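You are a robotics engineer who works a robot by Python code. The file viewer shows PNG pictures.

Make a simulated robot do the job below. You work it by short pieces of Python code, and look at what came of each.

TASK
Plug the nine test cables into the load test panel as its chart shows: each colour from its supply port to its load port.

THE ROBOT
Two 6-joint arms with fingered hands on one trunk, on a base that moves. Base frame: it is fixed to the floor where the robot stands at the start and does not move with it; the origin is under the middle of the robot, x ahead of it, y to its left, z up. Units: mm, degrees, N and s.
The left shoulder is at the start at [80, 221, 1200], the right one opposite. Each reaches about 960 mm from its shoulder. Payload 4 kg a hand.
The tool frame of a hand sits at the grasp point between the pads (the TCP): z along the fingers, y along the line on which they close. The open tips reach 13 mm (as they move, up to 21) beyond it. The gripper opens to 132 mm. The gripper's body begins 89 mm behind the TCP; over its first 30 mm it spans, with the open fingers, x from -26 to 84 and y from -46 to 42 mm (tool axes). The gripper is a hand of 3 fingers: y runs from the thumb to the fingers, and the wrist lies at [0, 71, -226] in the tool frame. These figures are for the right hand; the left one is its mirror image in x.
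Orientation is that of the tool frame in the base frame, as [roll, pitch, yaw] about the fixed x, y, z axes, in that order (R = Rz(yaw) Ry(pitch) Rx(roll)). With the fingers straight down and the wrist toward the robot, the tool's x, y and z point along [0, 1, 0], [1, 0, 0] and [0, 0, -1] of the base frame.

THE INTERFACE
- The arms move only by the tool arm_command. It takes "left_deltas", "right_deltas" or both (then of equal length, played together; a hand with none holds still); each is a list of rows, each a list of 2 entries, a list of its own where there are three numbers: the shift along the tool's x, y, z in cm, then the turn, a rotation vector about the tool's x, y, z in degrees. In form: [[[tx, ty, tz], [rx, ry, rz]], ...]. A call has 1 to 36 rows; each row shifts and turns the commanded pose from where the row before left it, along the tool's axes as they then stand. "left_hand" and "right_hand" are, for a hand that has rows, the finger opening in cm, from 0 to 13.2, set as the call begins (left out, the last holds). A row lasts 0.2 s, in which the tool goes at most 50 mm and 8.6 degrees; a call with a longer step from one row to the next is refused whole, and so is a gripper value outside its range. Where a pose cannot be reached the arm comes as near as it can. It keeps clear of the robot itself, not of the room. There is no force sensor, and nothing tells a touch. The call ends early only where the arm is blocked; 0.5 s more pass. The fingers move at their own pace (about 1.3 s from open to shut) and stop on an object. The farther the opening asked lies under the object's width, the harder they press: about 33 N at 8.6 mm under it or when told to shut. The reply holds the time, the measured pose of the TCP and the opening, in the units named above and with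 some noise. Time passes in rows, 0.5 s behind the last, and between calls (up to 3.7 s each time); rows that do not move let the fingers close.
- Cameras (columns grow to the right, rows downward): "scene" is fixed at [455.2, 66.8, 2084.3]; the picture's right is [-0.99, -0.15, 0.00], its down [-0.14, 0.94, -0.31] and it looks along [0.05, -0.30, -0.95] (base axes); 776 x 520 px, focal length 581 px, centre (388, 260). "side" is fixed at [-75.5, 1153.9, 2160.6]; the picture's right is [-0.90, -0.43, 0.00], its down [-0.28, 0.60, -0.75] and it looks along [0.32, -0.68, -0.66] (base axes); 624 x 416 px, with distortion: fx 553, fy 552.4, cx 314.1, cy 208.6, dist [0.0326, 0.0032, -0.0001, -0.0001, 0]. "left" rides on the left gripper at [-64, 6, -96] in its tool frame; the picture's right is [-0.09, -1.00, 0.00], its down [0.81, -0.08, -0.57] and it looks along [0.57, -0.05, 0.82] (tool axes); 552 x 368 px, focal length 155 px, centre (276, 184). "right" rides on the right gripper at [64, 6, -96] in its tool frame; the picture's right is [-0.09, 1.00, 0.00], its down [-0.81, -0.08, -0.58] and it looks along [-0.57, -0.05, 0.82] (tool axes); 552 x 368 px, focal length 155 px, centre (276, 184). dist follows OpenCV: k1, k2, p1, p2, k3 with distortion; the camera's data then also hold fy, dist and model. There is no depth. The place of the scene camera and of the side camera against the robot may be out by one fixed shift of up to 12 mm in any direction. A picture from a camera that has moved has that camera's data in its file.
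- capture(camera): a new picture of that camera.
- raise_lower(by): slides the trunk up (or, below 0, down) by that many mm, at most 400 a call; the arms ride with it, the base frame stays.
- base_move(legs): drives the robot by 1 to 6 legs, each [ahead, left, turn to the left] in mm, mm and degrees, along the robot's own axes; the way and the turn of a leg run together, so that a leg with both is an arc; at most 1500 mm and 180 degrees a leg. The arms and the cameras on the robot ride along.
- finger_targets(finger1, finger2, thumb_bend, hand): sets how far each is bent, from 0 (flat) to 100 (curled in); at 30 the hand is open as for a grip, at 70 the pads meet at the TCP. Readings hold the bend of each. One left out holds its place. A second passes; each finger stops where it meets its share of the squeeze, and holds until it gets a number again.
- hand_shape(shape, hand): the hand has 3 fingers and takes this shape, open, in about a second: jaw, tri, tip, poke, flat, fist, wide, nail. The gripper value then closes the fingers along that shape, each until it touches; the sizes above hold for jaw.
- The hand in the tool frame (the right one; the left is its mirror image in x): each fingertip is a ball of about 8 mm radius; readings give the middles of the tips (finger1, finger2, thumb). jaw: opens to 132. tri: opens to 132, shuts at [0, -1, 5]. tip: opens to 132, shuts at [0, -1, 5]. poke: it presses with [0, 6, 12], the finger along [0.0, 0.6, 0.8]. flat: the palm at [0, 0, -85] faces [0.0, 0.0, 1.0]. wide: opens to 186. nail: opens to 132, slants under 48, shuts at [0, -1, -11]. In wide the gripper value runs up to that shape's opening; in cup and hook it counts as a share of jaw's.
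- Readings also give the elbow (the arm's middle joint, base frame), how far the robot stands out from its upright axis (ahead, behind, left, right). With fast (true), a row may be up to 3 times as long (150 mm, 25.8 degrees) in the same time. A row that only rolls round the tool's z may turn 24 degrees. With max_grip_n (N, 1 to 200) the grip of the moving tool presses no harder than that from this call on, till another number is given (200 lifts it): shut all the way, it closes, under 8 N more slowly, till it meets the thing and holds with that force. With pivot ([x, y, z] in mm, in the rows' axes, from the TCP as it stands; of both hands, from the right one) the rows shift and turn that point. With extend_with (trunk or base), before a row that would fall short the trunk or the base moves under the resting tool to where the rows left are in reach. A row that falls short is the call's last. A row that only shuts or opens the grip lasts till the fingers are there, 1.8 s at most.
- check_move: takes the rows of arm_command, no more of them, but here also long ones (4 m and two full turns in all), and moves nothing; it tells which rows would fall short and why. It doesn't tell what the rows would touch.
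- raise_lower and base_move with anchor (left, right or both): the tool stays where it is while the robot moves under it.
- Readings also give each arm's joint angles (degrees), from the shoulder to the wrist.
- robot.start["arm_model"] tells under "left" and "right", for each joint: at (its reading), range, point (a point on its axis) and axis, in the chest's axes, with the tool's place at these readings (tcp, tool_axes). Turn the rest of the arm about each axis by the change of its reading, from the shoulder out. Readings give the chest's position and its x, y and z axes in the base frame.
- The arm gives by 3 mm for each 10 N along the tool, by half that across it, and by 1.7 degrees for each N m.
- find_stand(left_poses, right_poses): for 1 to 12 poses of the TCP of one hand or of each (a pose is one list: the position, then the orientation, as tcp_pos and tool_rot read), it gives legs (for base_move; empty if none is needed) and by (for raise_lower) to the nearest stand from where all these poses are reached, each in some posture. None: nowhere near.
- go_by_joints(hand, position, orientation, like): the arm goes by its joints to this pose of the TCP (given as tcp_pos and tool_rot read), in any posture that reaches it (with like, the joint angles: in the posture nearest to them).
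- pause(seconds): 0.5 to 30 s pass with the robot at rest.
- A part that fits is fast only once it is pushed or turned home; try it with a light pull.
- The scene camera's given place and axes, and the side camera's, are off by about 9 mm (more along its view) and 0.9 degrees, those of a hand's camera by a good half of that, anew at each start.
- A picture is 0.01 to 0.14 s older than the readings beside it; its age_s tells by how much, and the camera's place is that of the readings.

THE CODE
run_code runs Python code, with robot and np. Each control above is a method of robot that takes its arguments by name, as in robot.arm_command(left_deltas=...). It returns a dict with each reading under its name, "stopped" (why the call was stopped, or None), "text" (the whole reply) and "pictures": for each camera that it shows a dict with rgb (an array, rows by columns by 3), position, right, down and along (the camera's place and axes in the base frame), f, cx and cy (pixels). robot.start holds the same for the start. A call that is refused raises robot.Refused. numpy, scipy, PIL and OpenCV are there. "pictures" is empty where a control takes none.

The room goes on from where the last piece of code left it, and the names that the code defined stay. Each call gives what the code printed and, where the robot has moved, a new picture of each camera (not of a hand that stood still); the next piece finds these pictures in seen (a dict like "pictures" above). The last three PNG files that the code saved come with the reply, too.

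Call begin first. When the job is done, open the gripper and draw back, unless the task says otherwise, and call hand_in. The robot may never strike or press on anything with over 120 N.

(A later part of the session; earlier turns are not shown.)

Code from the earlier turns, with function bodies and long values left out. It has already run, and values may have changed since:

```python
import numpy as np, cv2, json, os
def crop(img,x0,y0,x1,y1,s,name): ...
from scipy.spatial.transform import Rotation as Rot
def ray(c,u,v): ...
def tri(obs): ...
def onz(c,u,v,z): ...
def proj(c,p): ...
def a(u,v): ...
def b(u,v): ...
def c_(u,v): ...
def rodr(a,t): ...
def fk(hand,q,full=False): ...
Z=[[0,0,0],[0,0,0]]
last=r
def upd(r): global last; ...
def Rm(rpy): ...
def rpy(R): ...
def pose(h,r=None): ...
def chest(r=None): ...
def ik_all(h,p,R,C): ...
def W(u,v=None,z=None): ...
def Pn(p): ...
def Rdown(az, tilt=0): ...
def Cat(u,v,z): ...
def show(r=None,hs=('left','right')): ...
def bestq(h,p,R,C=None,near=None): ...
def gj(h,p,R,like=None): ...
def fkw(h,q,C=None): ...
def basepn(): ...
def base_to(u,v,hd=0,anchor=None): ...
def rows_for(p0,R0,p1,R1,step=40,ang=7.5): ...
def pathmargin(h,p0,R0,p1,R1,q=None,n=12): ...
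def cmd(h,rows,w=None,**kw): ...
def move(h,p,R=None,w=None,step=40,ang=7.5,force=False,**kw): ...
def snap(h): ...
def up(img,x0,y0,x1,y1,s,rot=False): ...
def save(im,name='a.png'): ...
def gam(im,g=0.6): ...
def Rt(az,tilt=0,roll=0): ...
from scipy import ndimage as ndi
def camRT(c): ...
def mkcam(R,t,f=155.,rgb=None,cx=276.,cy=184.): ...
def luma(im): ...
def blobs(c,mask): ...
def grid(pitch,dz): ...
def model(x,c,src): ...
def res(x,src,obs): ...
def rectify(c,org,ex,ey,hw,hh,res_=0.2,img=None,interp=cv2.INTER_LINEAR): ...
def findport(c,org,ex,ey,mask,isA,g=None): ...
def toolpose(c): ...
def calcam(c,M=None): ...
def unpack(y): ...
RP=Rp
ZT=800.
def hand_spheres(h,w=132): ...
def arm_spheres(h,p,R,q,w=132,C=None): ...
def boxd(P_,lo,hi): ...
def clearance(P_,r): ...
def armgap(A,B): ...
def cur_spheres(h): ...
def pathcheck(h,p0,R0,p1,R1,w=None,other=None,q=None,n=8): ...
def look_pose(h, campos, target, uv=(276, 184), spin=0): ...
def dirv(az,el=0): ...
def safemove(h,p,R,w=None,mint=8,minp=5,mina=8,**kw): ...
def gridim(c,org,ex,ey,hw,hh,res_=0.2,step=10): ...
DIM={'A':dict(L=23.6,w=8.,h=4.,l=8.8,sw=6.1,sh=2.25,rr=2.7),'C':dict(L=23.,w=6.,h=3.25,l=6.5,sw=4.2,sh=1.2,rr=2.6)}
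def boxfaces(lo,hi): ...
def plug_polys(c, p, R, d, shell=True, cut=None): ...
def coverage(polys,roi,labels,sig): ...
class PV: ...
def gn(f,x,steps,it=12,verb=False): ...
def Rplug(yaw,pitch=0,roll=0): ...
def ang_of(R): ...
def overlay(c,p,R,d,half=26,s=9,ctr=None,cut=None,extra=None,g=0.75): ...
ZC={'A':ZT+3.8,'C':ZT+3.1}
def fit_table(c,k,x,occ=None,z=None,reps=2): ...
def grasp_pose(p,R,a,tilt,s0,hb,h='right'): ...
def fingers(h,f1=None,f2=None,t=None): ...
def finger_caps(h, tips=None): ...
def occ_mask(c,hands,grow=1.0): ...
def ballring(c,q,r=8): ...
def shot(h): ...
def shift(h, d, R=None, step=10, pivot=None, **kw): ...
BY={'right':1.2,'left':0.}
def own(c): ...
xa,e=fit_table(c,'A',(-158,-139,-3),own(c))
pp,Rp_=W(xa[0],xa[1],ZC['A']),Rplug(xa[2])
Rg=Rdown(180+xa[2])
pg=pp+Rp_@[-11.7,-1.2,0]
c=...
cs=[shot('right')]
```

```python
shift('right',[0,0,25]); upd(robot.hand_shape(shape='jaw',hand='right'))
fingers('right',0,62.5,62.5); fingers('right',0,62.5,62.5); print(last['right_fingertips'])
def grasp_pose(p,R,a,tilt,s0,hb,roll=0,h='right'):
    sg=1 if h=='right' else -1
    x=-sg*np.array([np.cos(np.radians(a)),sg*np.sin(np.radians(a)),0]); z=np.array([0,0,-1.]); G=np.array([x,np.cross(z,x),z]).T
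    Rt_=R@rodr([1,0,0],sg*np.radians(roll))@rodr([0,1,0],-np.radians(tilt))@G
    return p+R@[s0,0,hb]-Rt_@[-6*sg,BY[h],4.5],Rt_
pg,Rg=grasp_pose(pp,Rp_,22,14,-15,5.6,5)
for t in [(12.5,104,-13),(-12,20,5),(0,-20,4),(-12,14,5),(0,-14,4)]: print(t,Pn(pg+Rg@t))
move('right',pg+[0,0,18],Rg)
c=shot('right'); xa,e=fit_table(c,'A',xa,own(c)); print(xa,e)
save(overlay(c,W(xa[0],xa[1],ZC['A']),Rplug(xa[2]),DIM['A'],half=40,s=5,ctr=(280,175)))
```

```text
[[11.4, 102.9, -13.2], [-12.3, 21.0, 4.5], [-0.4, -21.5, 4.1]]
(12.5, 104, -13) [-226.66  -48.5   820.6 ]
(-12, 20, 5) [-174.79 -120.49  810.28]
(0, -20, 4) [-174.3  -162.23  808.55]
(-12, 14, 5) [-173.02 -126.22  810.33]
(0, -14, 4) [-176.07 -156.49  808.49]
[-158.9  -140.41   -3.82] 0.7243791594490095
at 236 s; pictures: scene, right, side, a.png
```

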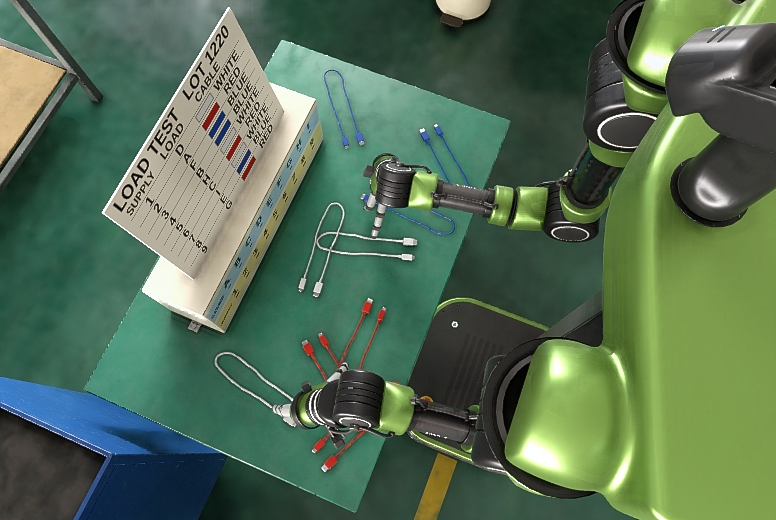

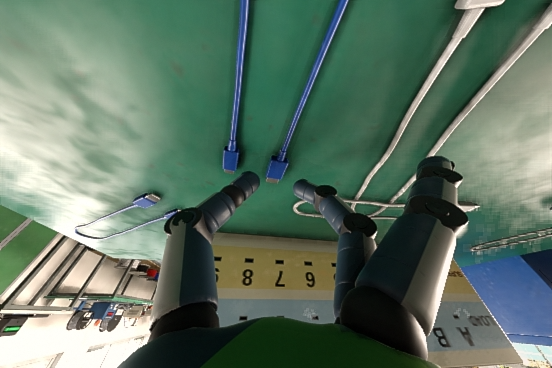

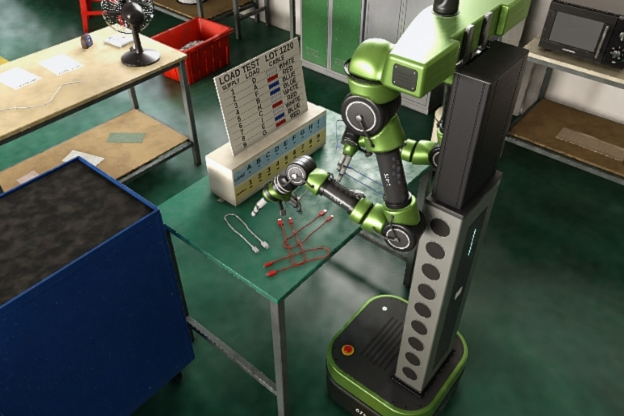

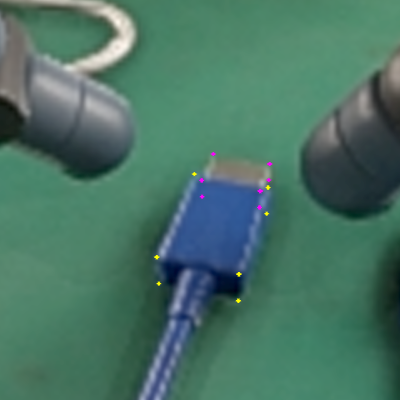

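```python
def hp(c,s1=0.7,s2=4):
    g=np.log(luma(c['rgb'])+25).astype(np.float32); return cv2.GaussianBlur(g,(0,0),s1)-cv2.GaussianBlur(g,(0,0),s2)
def samp(img,uv): return ndi.map_coordinates(img,[uv[:,1],uv[:,0]],order=1,mode='nearest')
def align(c1,img,Pw,val,x0=None,it=12,wt=None,prior=(2.,0.3),piv=None,scale=0.03):
    # move camera c1 so that img at the projected points matches val; returns the camera and the step
    R,t=camRT(c1); piv=c1['tp'] if piv is None else piv; gy,gx=np.gradient(img); x=np.zeros(6) if x0 is None else np.array(x0,float)
    def cam(x):
        dR=Rot.from_rotvec(np.radians(x[3:])).as_matrix(); return mkcam(dR@R,piv+dR@(t-piv)+x[:3])
    Pr=np.diag(1/np.repeat(prior,3)**2)
    for k in range(it):
        uv=proj(cam(x),Pw); r=samp(img,uv)-val; g=np.c_[samp(gx,uv),samp(gy,uv)]
        J=np.stack([((proj(cam(x+np.eye(6)[i]*.01),Pw)-uv)*g).sum(1)/.01 for i in range(6)],1)
        w=1/(1+(r/scale)**2)/scale**2/8
        if wt is not None: w=w*wt
        H=(J*w[:,None]).T@J+Pr; dx=-np.linalg.solve(H,(J*w[:,None]).T@r+Pr@x); x+=dx
        if np.abs(dx).max()<0.004: break
    cc=cam(x); dR=Rot.from_rotvec(np.radians(x[3:])).as_matrix(); d=dict(c1); d.update({k:cc[k] for k in('position','right','down','along')})
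    d['tp']=piv+dR@(c1['tp']-piv)+x[:3]; d['tR']=dR@c1['tR']; d['sd']=np.sqrt(np.diag(np.linalg.inv(H))); d['dx']=x; d['rms']=np.median(np.abs(r))
    return d
def pixrays(c,uv):
    R,t=camRT(c); return np.c_[(uv[:,0]-276)/155,(uv[:,1]-184)/155,np.ones(len(uv))]@R.T
def table_rel(c0,c1):
    oc=ndi.binary_dilation(own(c0)|own(c1),iterations=6); oc[300:]=1; oc[:8]=1; oc[:,:8]=1; oc[:,-8:]=1
    g=hp(c0); mag=np.hypot(*np.gradient(g)); ys,xs=np.nonzero(~oc&(mag>0.006)); uv=np.c_[xs,ys].astype(float); d=pixrays(c0,uv)
    k=d[:,2]<-0.1; uv,d=uv[k],d[k]; Pw=c0['position']+d*((ZT+3-c0['position'][2])/d[:,2])[:,None]; Q=Pn(Pw)
    k=(Q[:,0]<-8)&(Q[:,0]>-410)&(Q[:,1]>-470)&(Q[:,1]<510)&(np.linalg.norm(Pw-c0['position'],axis=1)<260); uv,Pw=uv[k],Pw[k]
    c=align(c1,hp(c1,1.6,6),Pw,samp(hp(c0,1.6,6),uv),it=8); e=dict(c1); 
    return align(c1,hp(c1),Pw,samp(g,uv),x0=c['dx'])
pp,Rp_=W(xa[0],xa[1],ZC['A']),Rplug(xa[2])
pg,Rg=grasp_pose(pp,Rp_,23,14,-15,5.6,5)
shift('right',pg+[0,0,2.5]-c['tp'],Rg); c0=shot('right'); print(Pn(c0['tp'])-Pn(pg))
for i in range(5):
    shift('right',[0,0,-0.8]); c=shot('right'); cr=table_rel(c0,c); print(-0.8*(i+1),(cr['tp']-c0['tp'])@RP,(c['tp']-c0['tp'])@RP,cr['sd'][:3],ang_of(cr['tR']@c0['tR'].T@RP))
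cb=cr
```

```text
[ 0.77 -0.67  2.56]
-0.8 [-0.15  0.18  0.23] [0.11 0.53 0.08] [0.02 0.01 0.01] [ 0.02  0.25 -0.21]
-1.6 [-0.04  0.12 -0.19] [ 0.2   0.46 -0.21] [0.02 0.01 0.02] [ 0.03  0.26 -0.19]
-2.4000000000000004 [-0.05  0.51 -0.79] [-1.    0.74 -1.  ] [0.02 0.01 0.02] [ 0.06  0.25 -0.22]
-3.2 [ 0.38  0.16 -2.12] [ 0.02 -0.5  -2.85] [0.02 0.01 0.02] [ 0.3   0.39 -0.42]
-4.0 [ 0.61 -2.63  2.49] [-0.29 -2.77  3.04] [0.02 0.01 0.02] [ 0.26  0.73 -0.88]
at 242 s; pictures: scene, right, side
```

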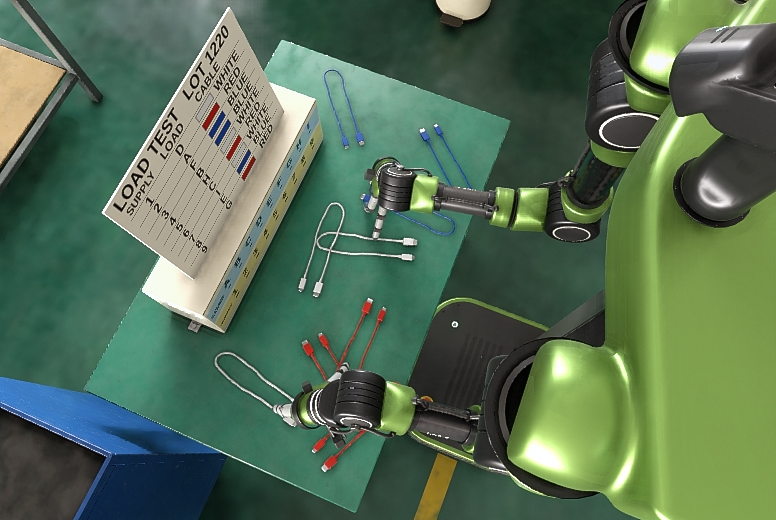

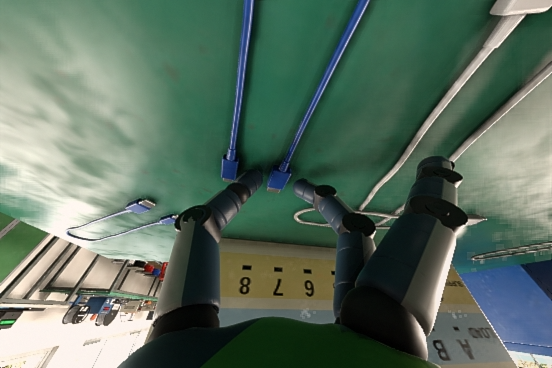

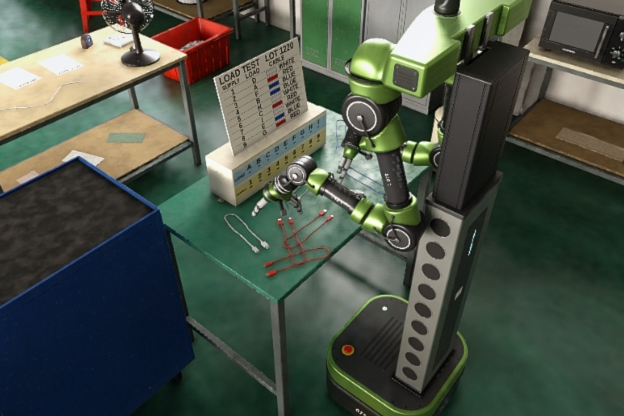

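```python
print(last['text'])
upd(robot.pause(seconds=1)); c=shot('right'); cr=table_rel(c0,c); print((cr['tp']-c0['tp'])@RP,last['right_bend'],last['right_fingertips'])
save(np.hstack([overlay(q,pp,Rp_,None,half=70,s=4,ctr=(260,195)) for q in (c0,c)]))
```

```text
time: 241.6
left_tcp_pos: [605.1, -25.2, 958.7]
left_tool_rot: [180.0, -19.7, -54.6]
left_grip_width: 132.1
left_shape: jaw
left_bend: [30.0, 30.0, 23.0]
left_fingertips: [[-12.2, 73.7, 6.2], [12.2, 74.6, 5.8], [0.0, -74.8, 4.3]]
left_joint angles: [8.9, -26.2, 0.0, 135.0, -13.8, -67.1, -131.8]
left_elbow: [164.9, 28.6, 1099.5]
right_tcp_pos: [560.5, -503.5, 818.0]
right_tool_rot: [-178.2, 15.3, -176.0]
right_grip_width: 110.6
right_shape: fingers
right_bend: [0.0, 62.0, 67.0]
right_fingertips: [[11.4, 102.9, -13.2], [-12.2, 20.4, 5.8], [0.1, -20.2, 6.5]]
right_joint angles: [-10.8, -11.3, 0.0, 100.6, -41.7, -73.3, -84.6]
right_elbow: [157.2, -412.0, 1074.4]
right joints allow a turn about the tool's z of: [90.0, -60.0]
trunk travel left (down, up): [-703.0, 137.0]
robot x, y, heading: [167.6, -177.4, -13.7]
stands out: [480.0, 290.0, 340.0, 305.0]
chest position: [168.1, -180.0, 1450.2]
chest axes: [[0.9704, -0.2415, 0.0004], [0.2415, 0.9704, 0.0001], [-0.0004, 0.0, 1.0]]
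[ 1.   -1.39  0.66] [0.0, 61.0, 63.0] [[11.4, 102.9, -13.2], [-11.1, 21.5, 4.8], [-0.2, -25.0, 5.8]]
at 243 s; pictures: scene, right, side, a.png
```

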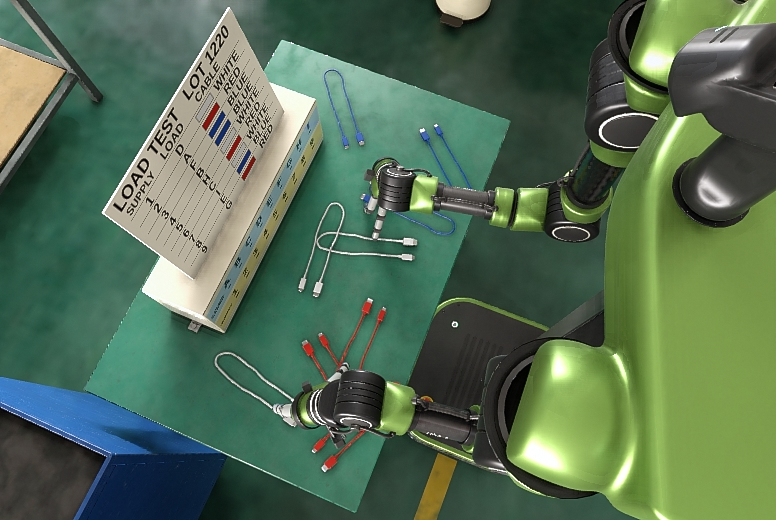

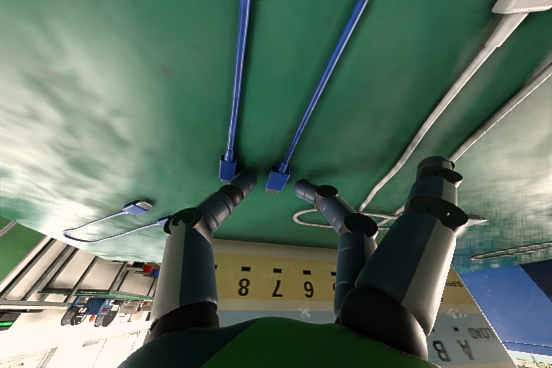

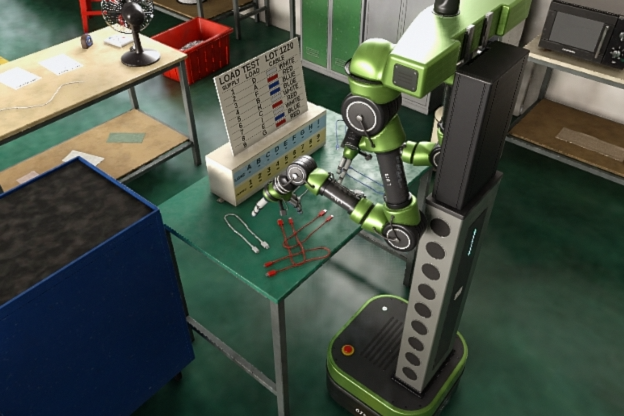

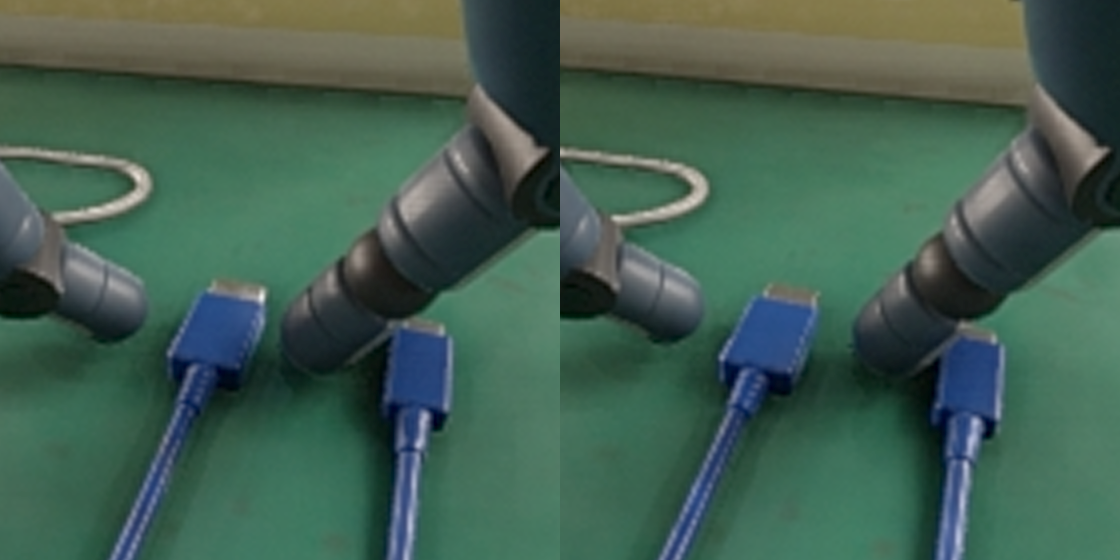

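```python
shift('right',[0,0,7],max_grip_n=6); fingers('right',0,62.5,62.5)
c=shot('right'); cr=table_rel(c0,c); xa,e=fit_table(cr,'A',xa,own(cr)); print(xa,last['right_fingertips'])
pp,Rp_=W(xa[0],xa[1],ZC['A']),Rplug(xa[2])
pg,Rg=grasp_pose(pp,Rp_,23,14,-15,6.2,3.5)
def corr(h,c,p,R,gain=1.,**kw):
    # shift the commanded pose by the error seen between c's tool pose and the goal
    return cmd(h,rows_for(c['tp'],c['tR'],c['tp']+gain*(p-c['tp']),R,step=8)+[Z],**kw)
def err(c,p,R): return np.r_[(c['tp']-p)@RP,np.degrees(Rot.from_matrix(RP.T@c['tR']@R.T@RP).as_rotvec())]
corr('right',cr,pg+[0,0,1.5],Rg); cr=table_rel(c0,shot('right')); print(err(cr,pg,Rg))
for i in range(3):
    corr('right',cr,pg,Rg,0.8); cr=table_rel(c0,shot('right')); print(err(cr,pg,Rg),last['right_bend'])
    if abs(err(cr,pg,Rg)[2])<0.2: break
cs=[cr]
fingers('right',None,70,70); print(last['right_bend'],last['right_fingertips']); cs.append(table_rel(c0,shot('right'))); print(err(cs[-1],pg,Rg))
shift('right',[0,0,12],step=4); print(last['right_bend'],last['right_fingertips']); cs.append(shot('right'))
save(np.hstack([overlay(c,pp,Rp_,None,half=36,s=5,ctr=(278,185)) for c in cs]))
```

```text
[-158.93 -141.07   -3.87] [[11.4, 102.9, -13.2], [-11.8, 20.9, 5.1], [-0.2, -23.3, 4.5]]
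[ 0.32  0.37  1.6  -0.25  0.09  0.04]
[ 0.18  0.13  1.21 -0.35  0.01  0.06] [0.0, 62.0, 62.0]
[-0.26  0.21  1.32  0.2  -0.17 -0.2 ] [0.0, 62.0, 61.0]
[ 0.03 -0.96  1.64  0.07 -0.3  -0.27] [0.0, 62.0, 63.0]
[0.0, 68.0, 64.0] [[11.4, 102.9, -13.2], [-12.6, 11.5, 5.6], [0.2, -21.8, 5.4]]
[ 0.   -1.09  2.02 -0.14 -0.27 -0.31]
[0.0, 70.0, 64.0] [[11.4, 102.9, -13.2], [-11.8, 7.8, 4.8], [-0.2, -20.0, 5.4]]
at 250 s; pictures: scene, right, side, a.png
```

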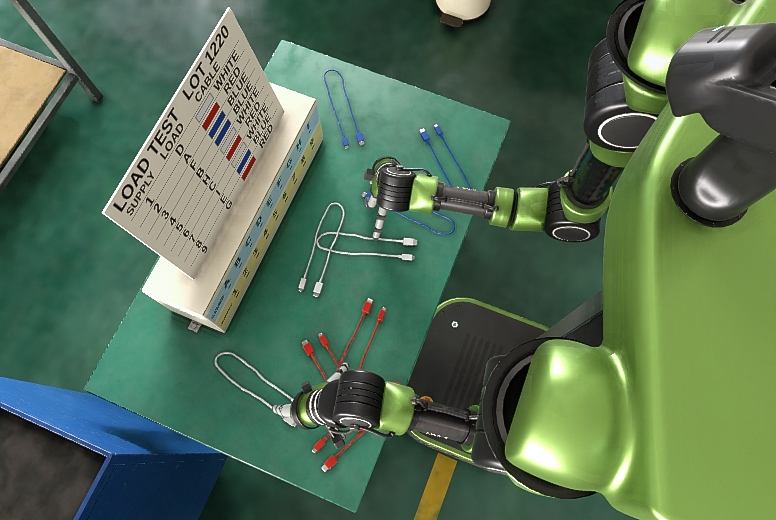

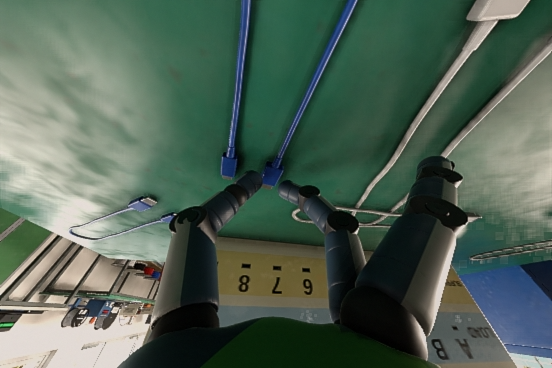

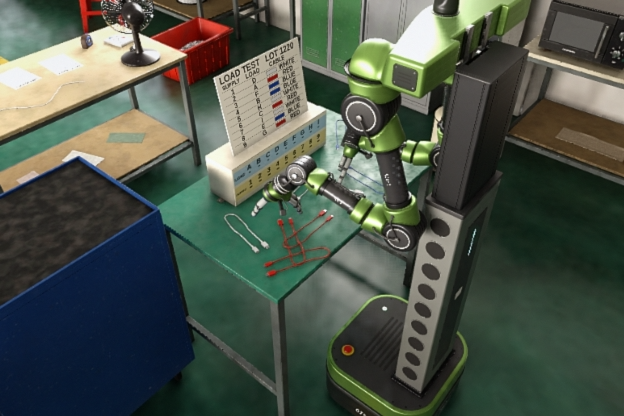

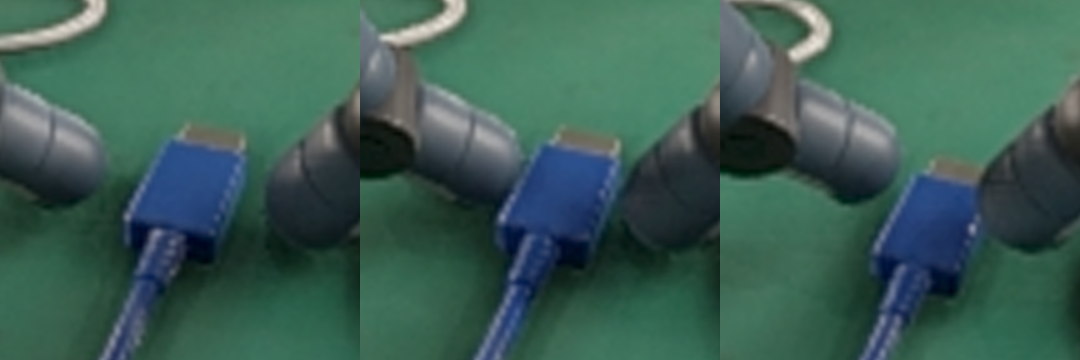

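```python
shift('right',[0,0,20]); upd(robot.hand_shape(shape='jaw',hand='right')); cmd('right',[Z],w=27)
pg,Rg=grasp_pose(pp,Rp_,16,0,-14,6.5,0)
move('right',pg+[0,0,8],Rg)
tg=pp+Rp_@[-14,0,5]
for az in (85,100):
  for el in (15,22):
    for row in (120,160,200):
        p,R=look_pose('left',tg+dirv(az,el)*165,tg,(276,row),0); print(az,el,row,Pn(p),*pathcheck('left',*pose('left'),p,R))
```

```text
85 15 120 [-168.11  -92.69  862.55] {'joint': -25, 'table': 28, 'panel': 83, 'arm': 23} [ -27.23    4.19    0.     72.2    77.14  -26.11 -197.33]
85 15 160 [-168.06  -92.15  835.91] {'joint': -1, 'table': 9, 'panel': 83, 'arm': 22} [ -31.07    5.07    0.     74.33   43.54  -24.74 -172.92]
85 15 200 [-167.4   -84.59  808.22] {'joint': 14, 'table': -9, 'panel': 83, 'arm': 21} [ -35.41    7.19    0.     73.71   12.4   -29.05 -151.71]
85 22 120 [-168.71  -99.57  867.96] {'joint': -5, 'table': 40, 'panel': 83, 'arm': 21} [ -30.      4.01    0.     77.53   53.17  -25.83 -177.19]
85 22 160 [-168.38  -95.8   841.58] {'joint': 14, 'table': 16, 'panel': 84, 'arm': 19} [ -33.92    5.64    0.     78.07   23.44  -28.92 -156.91]
85 22 200 [-167.43  -84.93  815.03] {'joint': 14, 'table': -7, 'panel': 83, 'arm': -4} [ -38.17    8.36    0.     75.88    0.09  -35.58 -143.79]
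100 15 120 [-180.55  -93.07  862.55] {'joint': 14, 'table': 28, 'panel': 98, 'arm': 29} [ -35.1    -3.04    0.     80.37   35.52   -6.44 -149.37]
100 15 160 [-180.64  -92.53  835.91] {'joint': 14, 'table': 9, 'panel': 98, 'arm': 26} [ -38.34   -0.71    0.     81.04   -9.26  -18.34 -112.72]
100 15 200 [-181.96  -85.05  808.22] {'joint': 14, 'table': -9, 'panel': 99, 'arm': 21} [ -41.79    3.      0.     78.8   -21.22  -31.75 -109.48]
100 22 120 [-179.35  -99.87  867.96] {'joint': 13, 'table': 40, 'panel': 96, 'arm': 27} [ -37.46   -2.09    0.     84.46   -0.68  -15.39 -117.15]
100 22 160 [-180.01  -96.14  841.58] {'joint': 14, 'table': 16, 'panel': 97, 'arm': 17} [ -40.63    0.98    0.     83.56  -15.39  -28.19 -110.73]
100 22 200 [-181.9   -85.39  815.03] {'joint': 14, 'table': -7, 'panel': 99, 'arm': -2} [ -43.89    5.23    0.     79.77  -23.93  -40.79 -111.14]
at 256 s; pictures: scene, right, side
```

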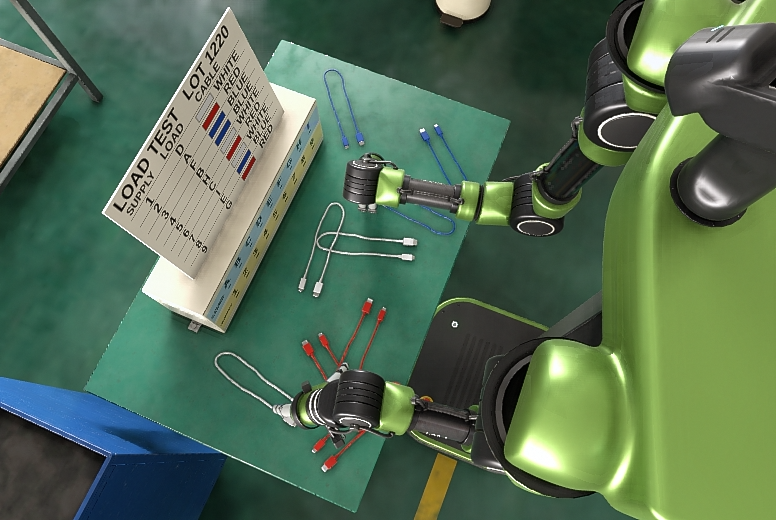

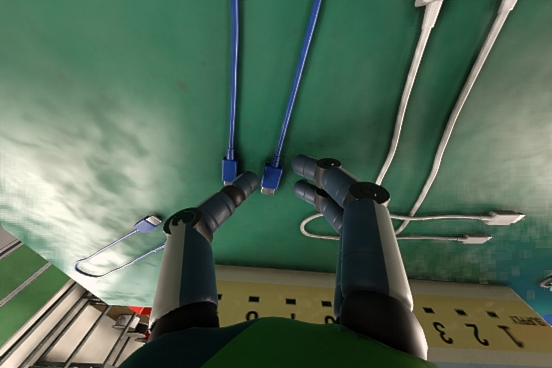

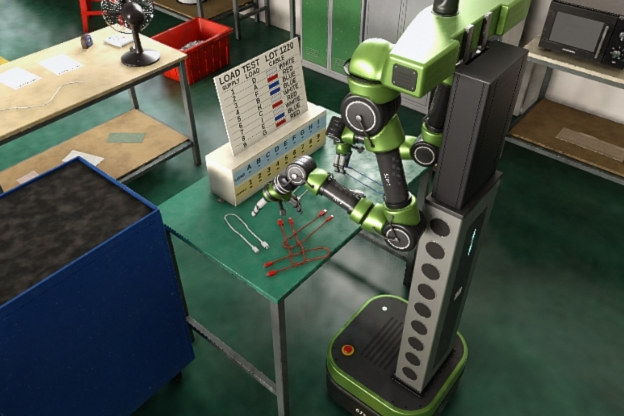

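```python
p,R=look_pose('left',tg+dirv(100,17)*180,tg,(276,150),0)
safemove('left',p+dirv(100)*90+[0,0,50],R); safemove('left',p,R)
c0=shot('right'); xa,e=fit_table(c0,'A',xa,own(c0)); print(xa)
pp,Rp_=W(xa[0],xa[1],ZC['A']),Rplug(xa[2]); pg,Rg=grasp_pose(pp,Rp_,16,0,-14,6.5,0)
corr('right',c0,pg+[0,0,1],Rg); cr=table_rel(c0,shot('right')); print(err(cr,pg,Rg),Pn(pg))
for i in range(3):
    shift('right',[0,0,-.8]); cr=table_rel(c0,shot('right')); print(err(cr,pg,Rg),last['right_bend'])
cs=[cr]; ls=[shot('left')]
cmd('right',[Z],w=0,max_grip_n=5); print(last['right_grip_width'],last['right_bend'],last['right_fingertips']); cs.append(table_rel(c0,shot('right'))); ls.append(shot('left')); print(err(cs[-1],pg,Rg))
shift('right',[0,0,16],step=6); print(last['right_grip_width'],last['right_bend'],last['right_fingertips']); cs.append(shot('right')); ls.append(shot('left'))
save(np.vstack([np.hstack([overlay(c,pp,Rp_,None,half=36,s=5,ctr=(278,185)) for c in cs]),np.hstack([overlay(l,pp,Rp_,DIM['A'] if i==0 else None,half=36,s=5,ctr=(276,155),extra=[ballring(l,c['tp']+c['tR']@t) for t in c['tips'][:2]] if i==0 else None) for i,(l,c) in enumerate(zip(ls,cs))])]))
```

```text
[-159.18 -146.54   -7.07]
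[-0.33  0.2   0.59  0.05  0.27  0.09] [-178.81 -146.94  814.8 ]
[-0.82  0.36 -0.01 -0.07  0.19  0.02] [62.0, 62.0, 61.0]
[-0.94  0.46 -0.05 -0.14  0.19  0.05] [62.0, 62.0, 61.0]
[-0.73  0.42  0.38 -0.31  0.1   0.01] [62.0, 62.0, 62.0]
6.7 [68.0, 66.0, 68.0] [[12.6, 10.9, 5.7], [-11.8, 12.7, 6.0], [-0.2, -14.7, 4.6]]
[-0.4   0.29  0.81 -0.29  0.09  0.02]
5.8 [70.0, 68.0, 68.0] [[11.7, 6.8, 5.2], [-12.4, 11.7, 5.2], [0.2, -9.4, 2.8]]
at 266 s; pictures: scene, right, left, side, a.png
```

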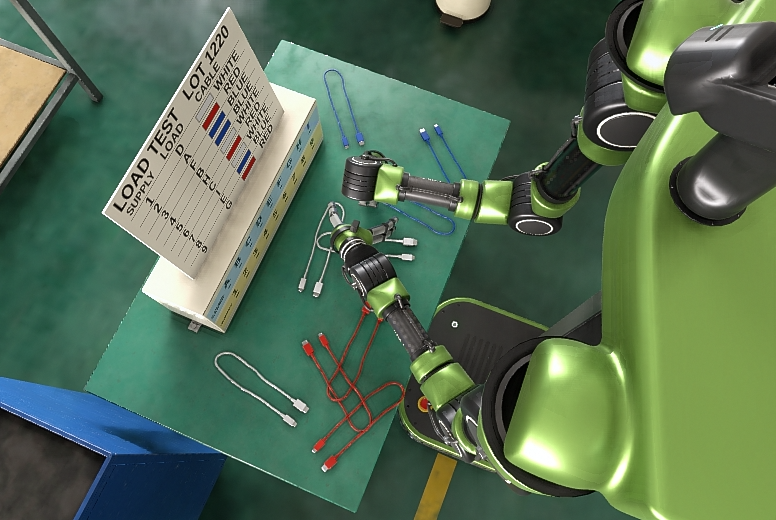

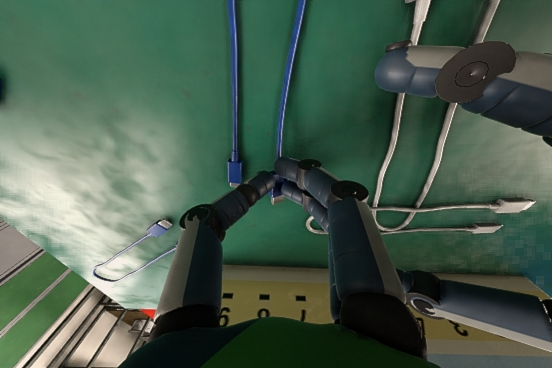

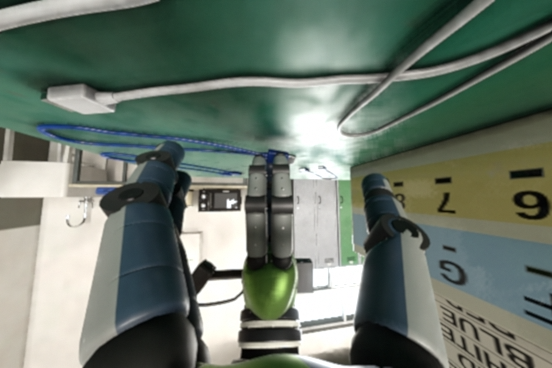

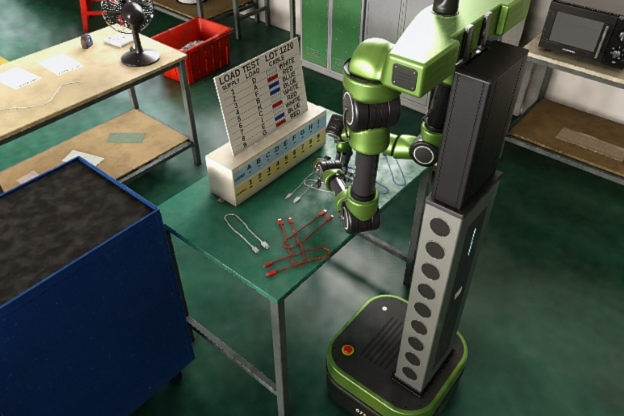

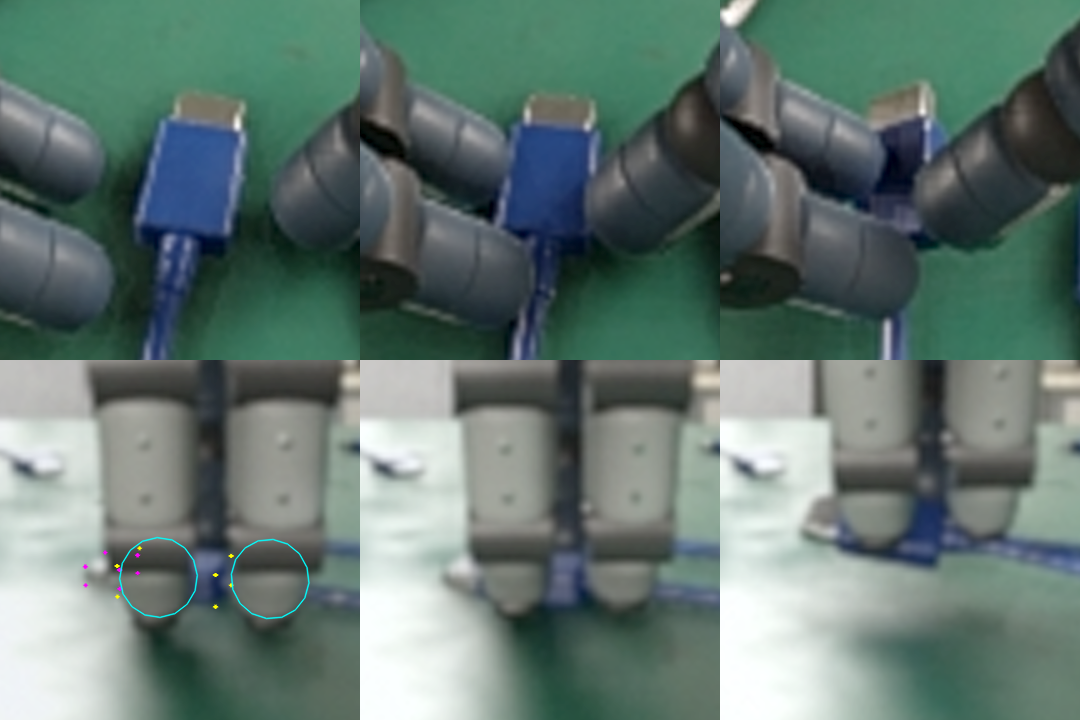

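```python
shift('right',[0,0,-10],step=5); cmd('right',[Z],w=28); shift('right',[0,0,12])
fingers('right',25,62,62)
c=shot('right'); xa,e=fit_table(c,'A',xa,own(c),reps=3); print(xa,e,last['right_fingertips'])
save(overlay(c,W(xa[0],xa[1],ZC['A']),Rplug(xa[2]),DIM['A'],half=40,s=5,ctr=(280,175)))
```

```text
[-159.18 -144.05   -0.63] 0.7953759797108753 [[11.6, 39.0, 6.7], [-12.7, 21.9, 6.0], [-0.6, -22.1, 3.7]]
at 271 s; pictures: scene, right, side, a.png
```

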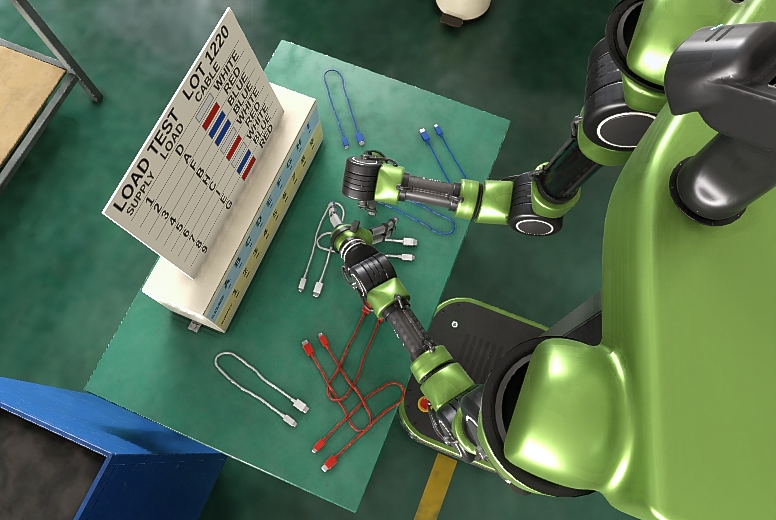

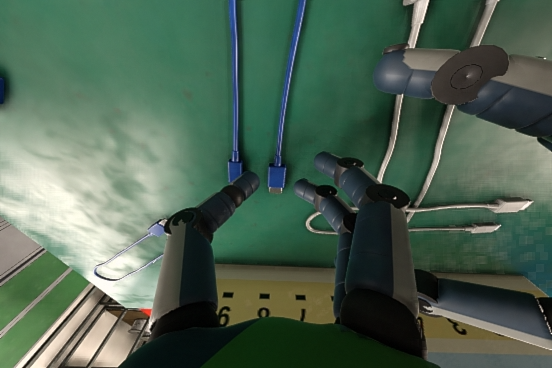

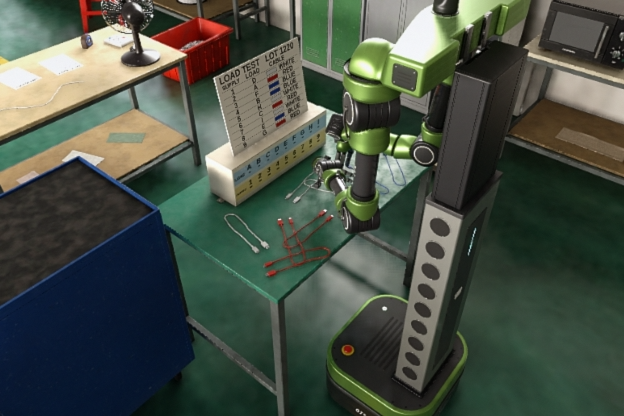

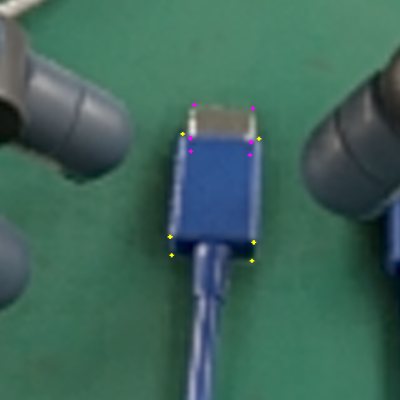

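```python
shift('left',dirv(100,17)*45,step=30)
cmd('right',[Z],max_grip_n=30); fingers('right',0,63,63); fingers('right',0,63,63); cmd('right',[Z],max_grip_n=4); print(last['right_fingertips'])
pp,Rp_=W(xa[0],xa[1],ZC['A']),Rplug(xa[2]); pg,Rg=grasp_pose(pp,Rp_,22.5,14,-14,7.2,1.3)
for t in [(12.5,104,-13),(-12,19,5),(0,-19,4),(-12,14,5),(0,-14,4)]: print(t,Pn(pg+Rg@t))
move('right',pg+[0,0,6],Rg)
c1=shot('right'); c1r=table_rel(c0,c1); print(c1r['dx'],c1r['sd']); xa,e=fit_table(c1r,'A',xa,own(c1r)); print(xa)
pp,Rp_=W(xa[0],xa[1],ZC['A']),Rplug(xa[2]); pg,Rg=grasp_pose(pp,Rp_,22.5,14,-14,7.2,1.3)
corr('right',c1r,pg+[0,0,1.5],Rg); cr=table_rel(c1r,shot('right')); print(err(cr,pg,Rg))
for i in range(3):
    corr('right',cr,pg,Rg,0.8); cr=table_rel(c1r,shot('right')); print(err(cr,pg,Rg),last['right_bend'])
    if abs(err(cr,pg,Rg)[2])<0.25: break
cs=[cr]; ls=[shot('left')]
fingers('right',None,71,71); print(last['right_bend'],last['right_fingertips']);upd(robot.pause(seconds=1)); print(last['right_bend'],last['right_fingertips']); cs.append(table_rel(c1r,shot('right'))); print(err(cs[-1],pg,Rg)); ls.append(shot('left'))
shift('right',[0,0,12],step=4); print(last['right_bend'],last['right_fingertips']); cs.append(shot('right')); ls.append(shot('left'))
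save(np.vstack([np.hstack([overlay(c,pp,Rp_,None,half=36,s=5,ctr=(278,185)) for c in cs]),np.hstack([overlay(l,pp,Rp_,None,half=30,s=6,ctr=(276,155)) for l in ls])]))
```

```text
[[12.2, 103.2, -13.2], [-12.4, 20.2, 4.9], [0.2, -21.3, 4.1]]
(12.5, 104, -13) [-231.2   -55.46  816.32]
(-12, 19, 5) [-174.08 -125.13  810.63]
(0, -19, 4) [-171.41 -164.89  811.54]
(-12, 14, 5) [-172.28 -129.78  810.99]
(0, -14, 4) [-173.21 -160.24  811.18]
[-0.32  0.58  0.49 -0.1  -0.43  0.08] [0.04 0.02 0.03 0.01 0.03 0.01]
[-158.6  -143.41    0.59]
[-0.23  0.16  1.62 -0.1  -0.17  0.  ]
[ 0.21  0.22  1.09  0.3  -0.02  0.09] [0.0, 63.0, 63.0]
[ 0.14  0.56  0.48  0.06 -0.14  0.09] [0.0, 63.0, 63.0]
[ 0.33  0.23  0.51 -0.33  0.19  0.09] [0.0, 63.0, 63.0]
[0.0, 63.0, 64.0] [[12.2, 103.2, -13.2], [-12.3, 20.2, 4.8], [0.4, -20.4, 5.1]]
[0.0, 63.0, 64.0] [[12.2, 103.2, -13.2], [-12.3, 20.2, 4.8], [0.4, -20.4, 5.1]]
[ 0.42 -0.29  0.87 -0.41  0.17  0.07]
[0.0, 63.0, 64.0] [[12.2, 103.2, -13.2], [-12.3, 20.2, 4.8], [-0.3, -18.8, 5.0]]
at 282 s; pictures: scene, right, left, side, a.png
```

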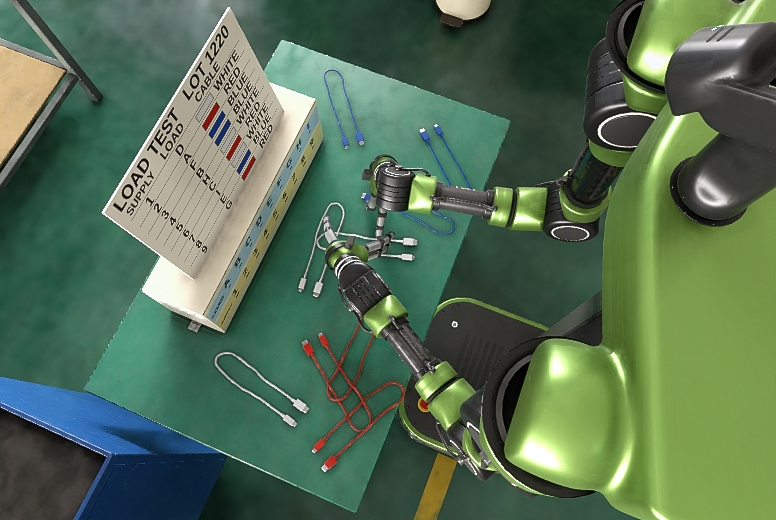

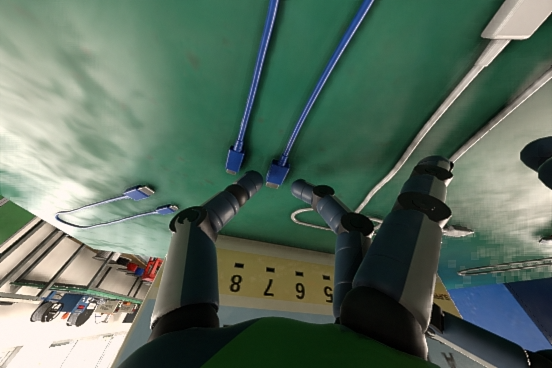

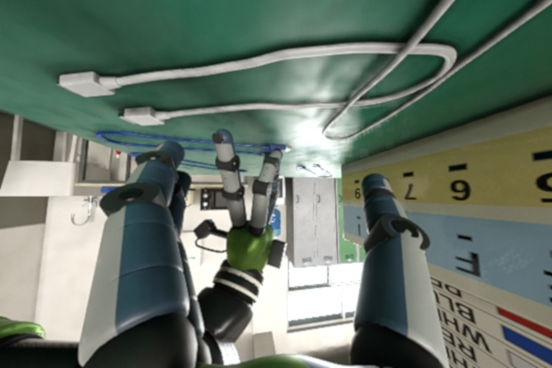

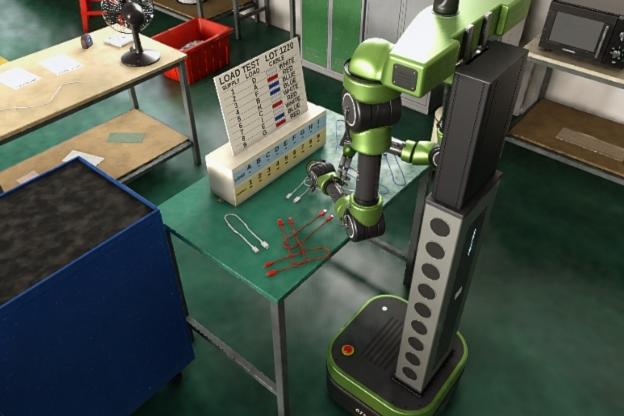

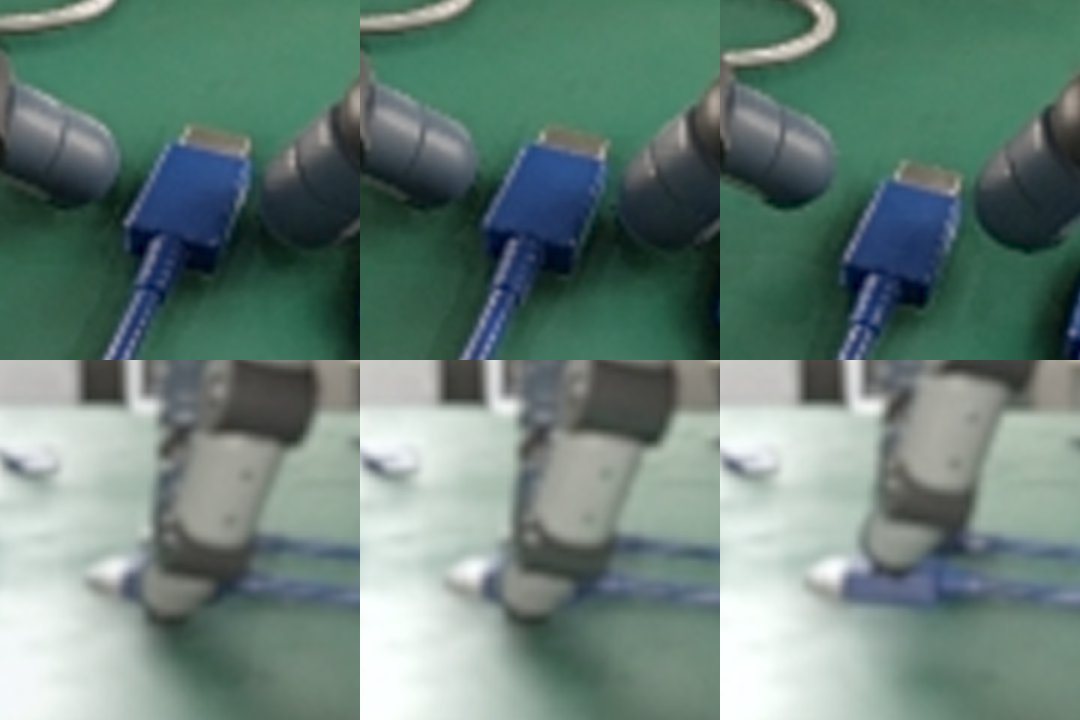

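```python
fingers('right',None,63,63)
pg2=pg+[0,0,1.05]
cr=table_rel(c1r,shot('right')); corr('right',cr,pg2+[0,0,1.5],Rg); cr=table_rel(c1r,shot('right')); print(err(cr,pg2,Rg))
for i in range(4):
    corr('right',cr,pg2,Rg,0.7); cr=table_rel(c1r,shot('right')); print(err(cr,pg2,Rg),last['right_bend'])
    if err(cr,pg2,Rg)[2]<0.25: break
cs=[cr]; ls=[shot('left')]
fingers('right',None,71,71); print(last['right_bend'],last['right_fingertips']);upd(robot.pause(seconds=1)); print(last['right_bend'],last['right_fingertips']); cs.append(table_rel(c1r,shot('right'))); print(err(cs[-1],pg2,Rg)); ls.append(shot('left'))
shift('right',[0,0,12],step=4); print(last['right_bend'],last['right_fingertips']); cs.append(shot('right')); ls.append(shot('left'))
save(np.vstack([np.hstack([overlay(c,pp,Rp_,None,half=36,s=5,ctr=(278,185)) for c in cs]),np.hstack([overlay(l,pp,Rp_,None,half=30,s=6,ctr=(276,155)) for l in ls])]))
```

```text
[ 0.3   0.35  1.97  0.03 -0.06  0.05]
[ 0.22 -0.1   0.37  0.05 -0.07  0.07] [0.0, 63.0, 64.0]
[-0.29  0.14 -0.35  0.05 -0.01 -0.42] [0.0, 63.0, 63.0]
[0.0, 65.0, 67.0] [[12.2, 103.2, -13.2], [-11.8, 16.3, 5.5], [-0.1, -16.9, 5.6]]
[0.0, 65.0, 67.0] [[12.2, 103.2, -13.2], [-11.8, 16.3, 5.5], [-0.1, -16.9, 5.6]]
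[ 0.22 -0.39  1.31 -0.15 -0.13 -0.45]
[0.0, 65.0, 68.0] [[12.2, 103.2, -13.2], [-11.8, 16.3, 5.5], [-0.3, -15.4, 6.8]]
at 288 s; pictures: scene, right, side, a.png
```

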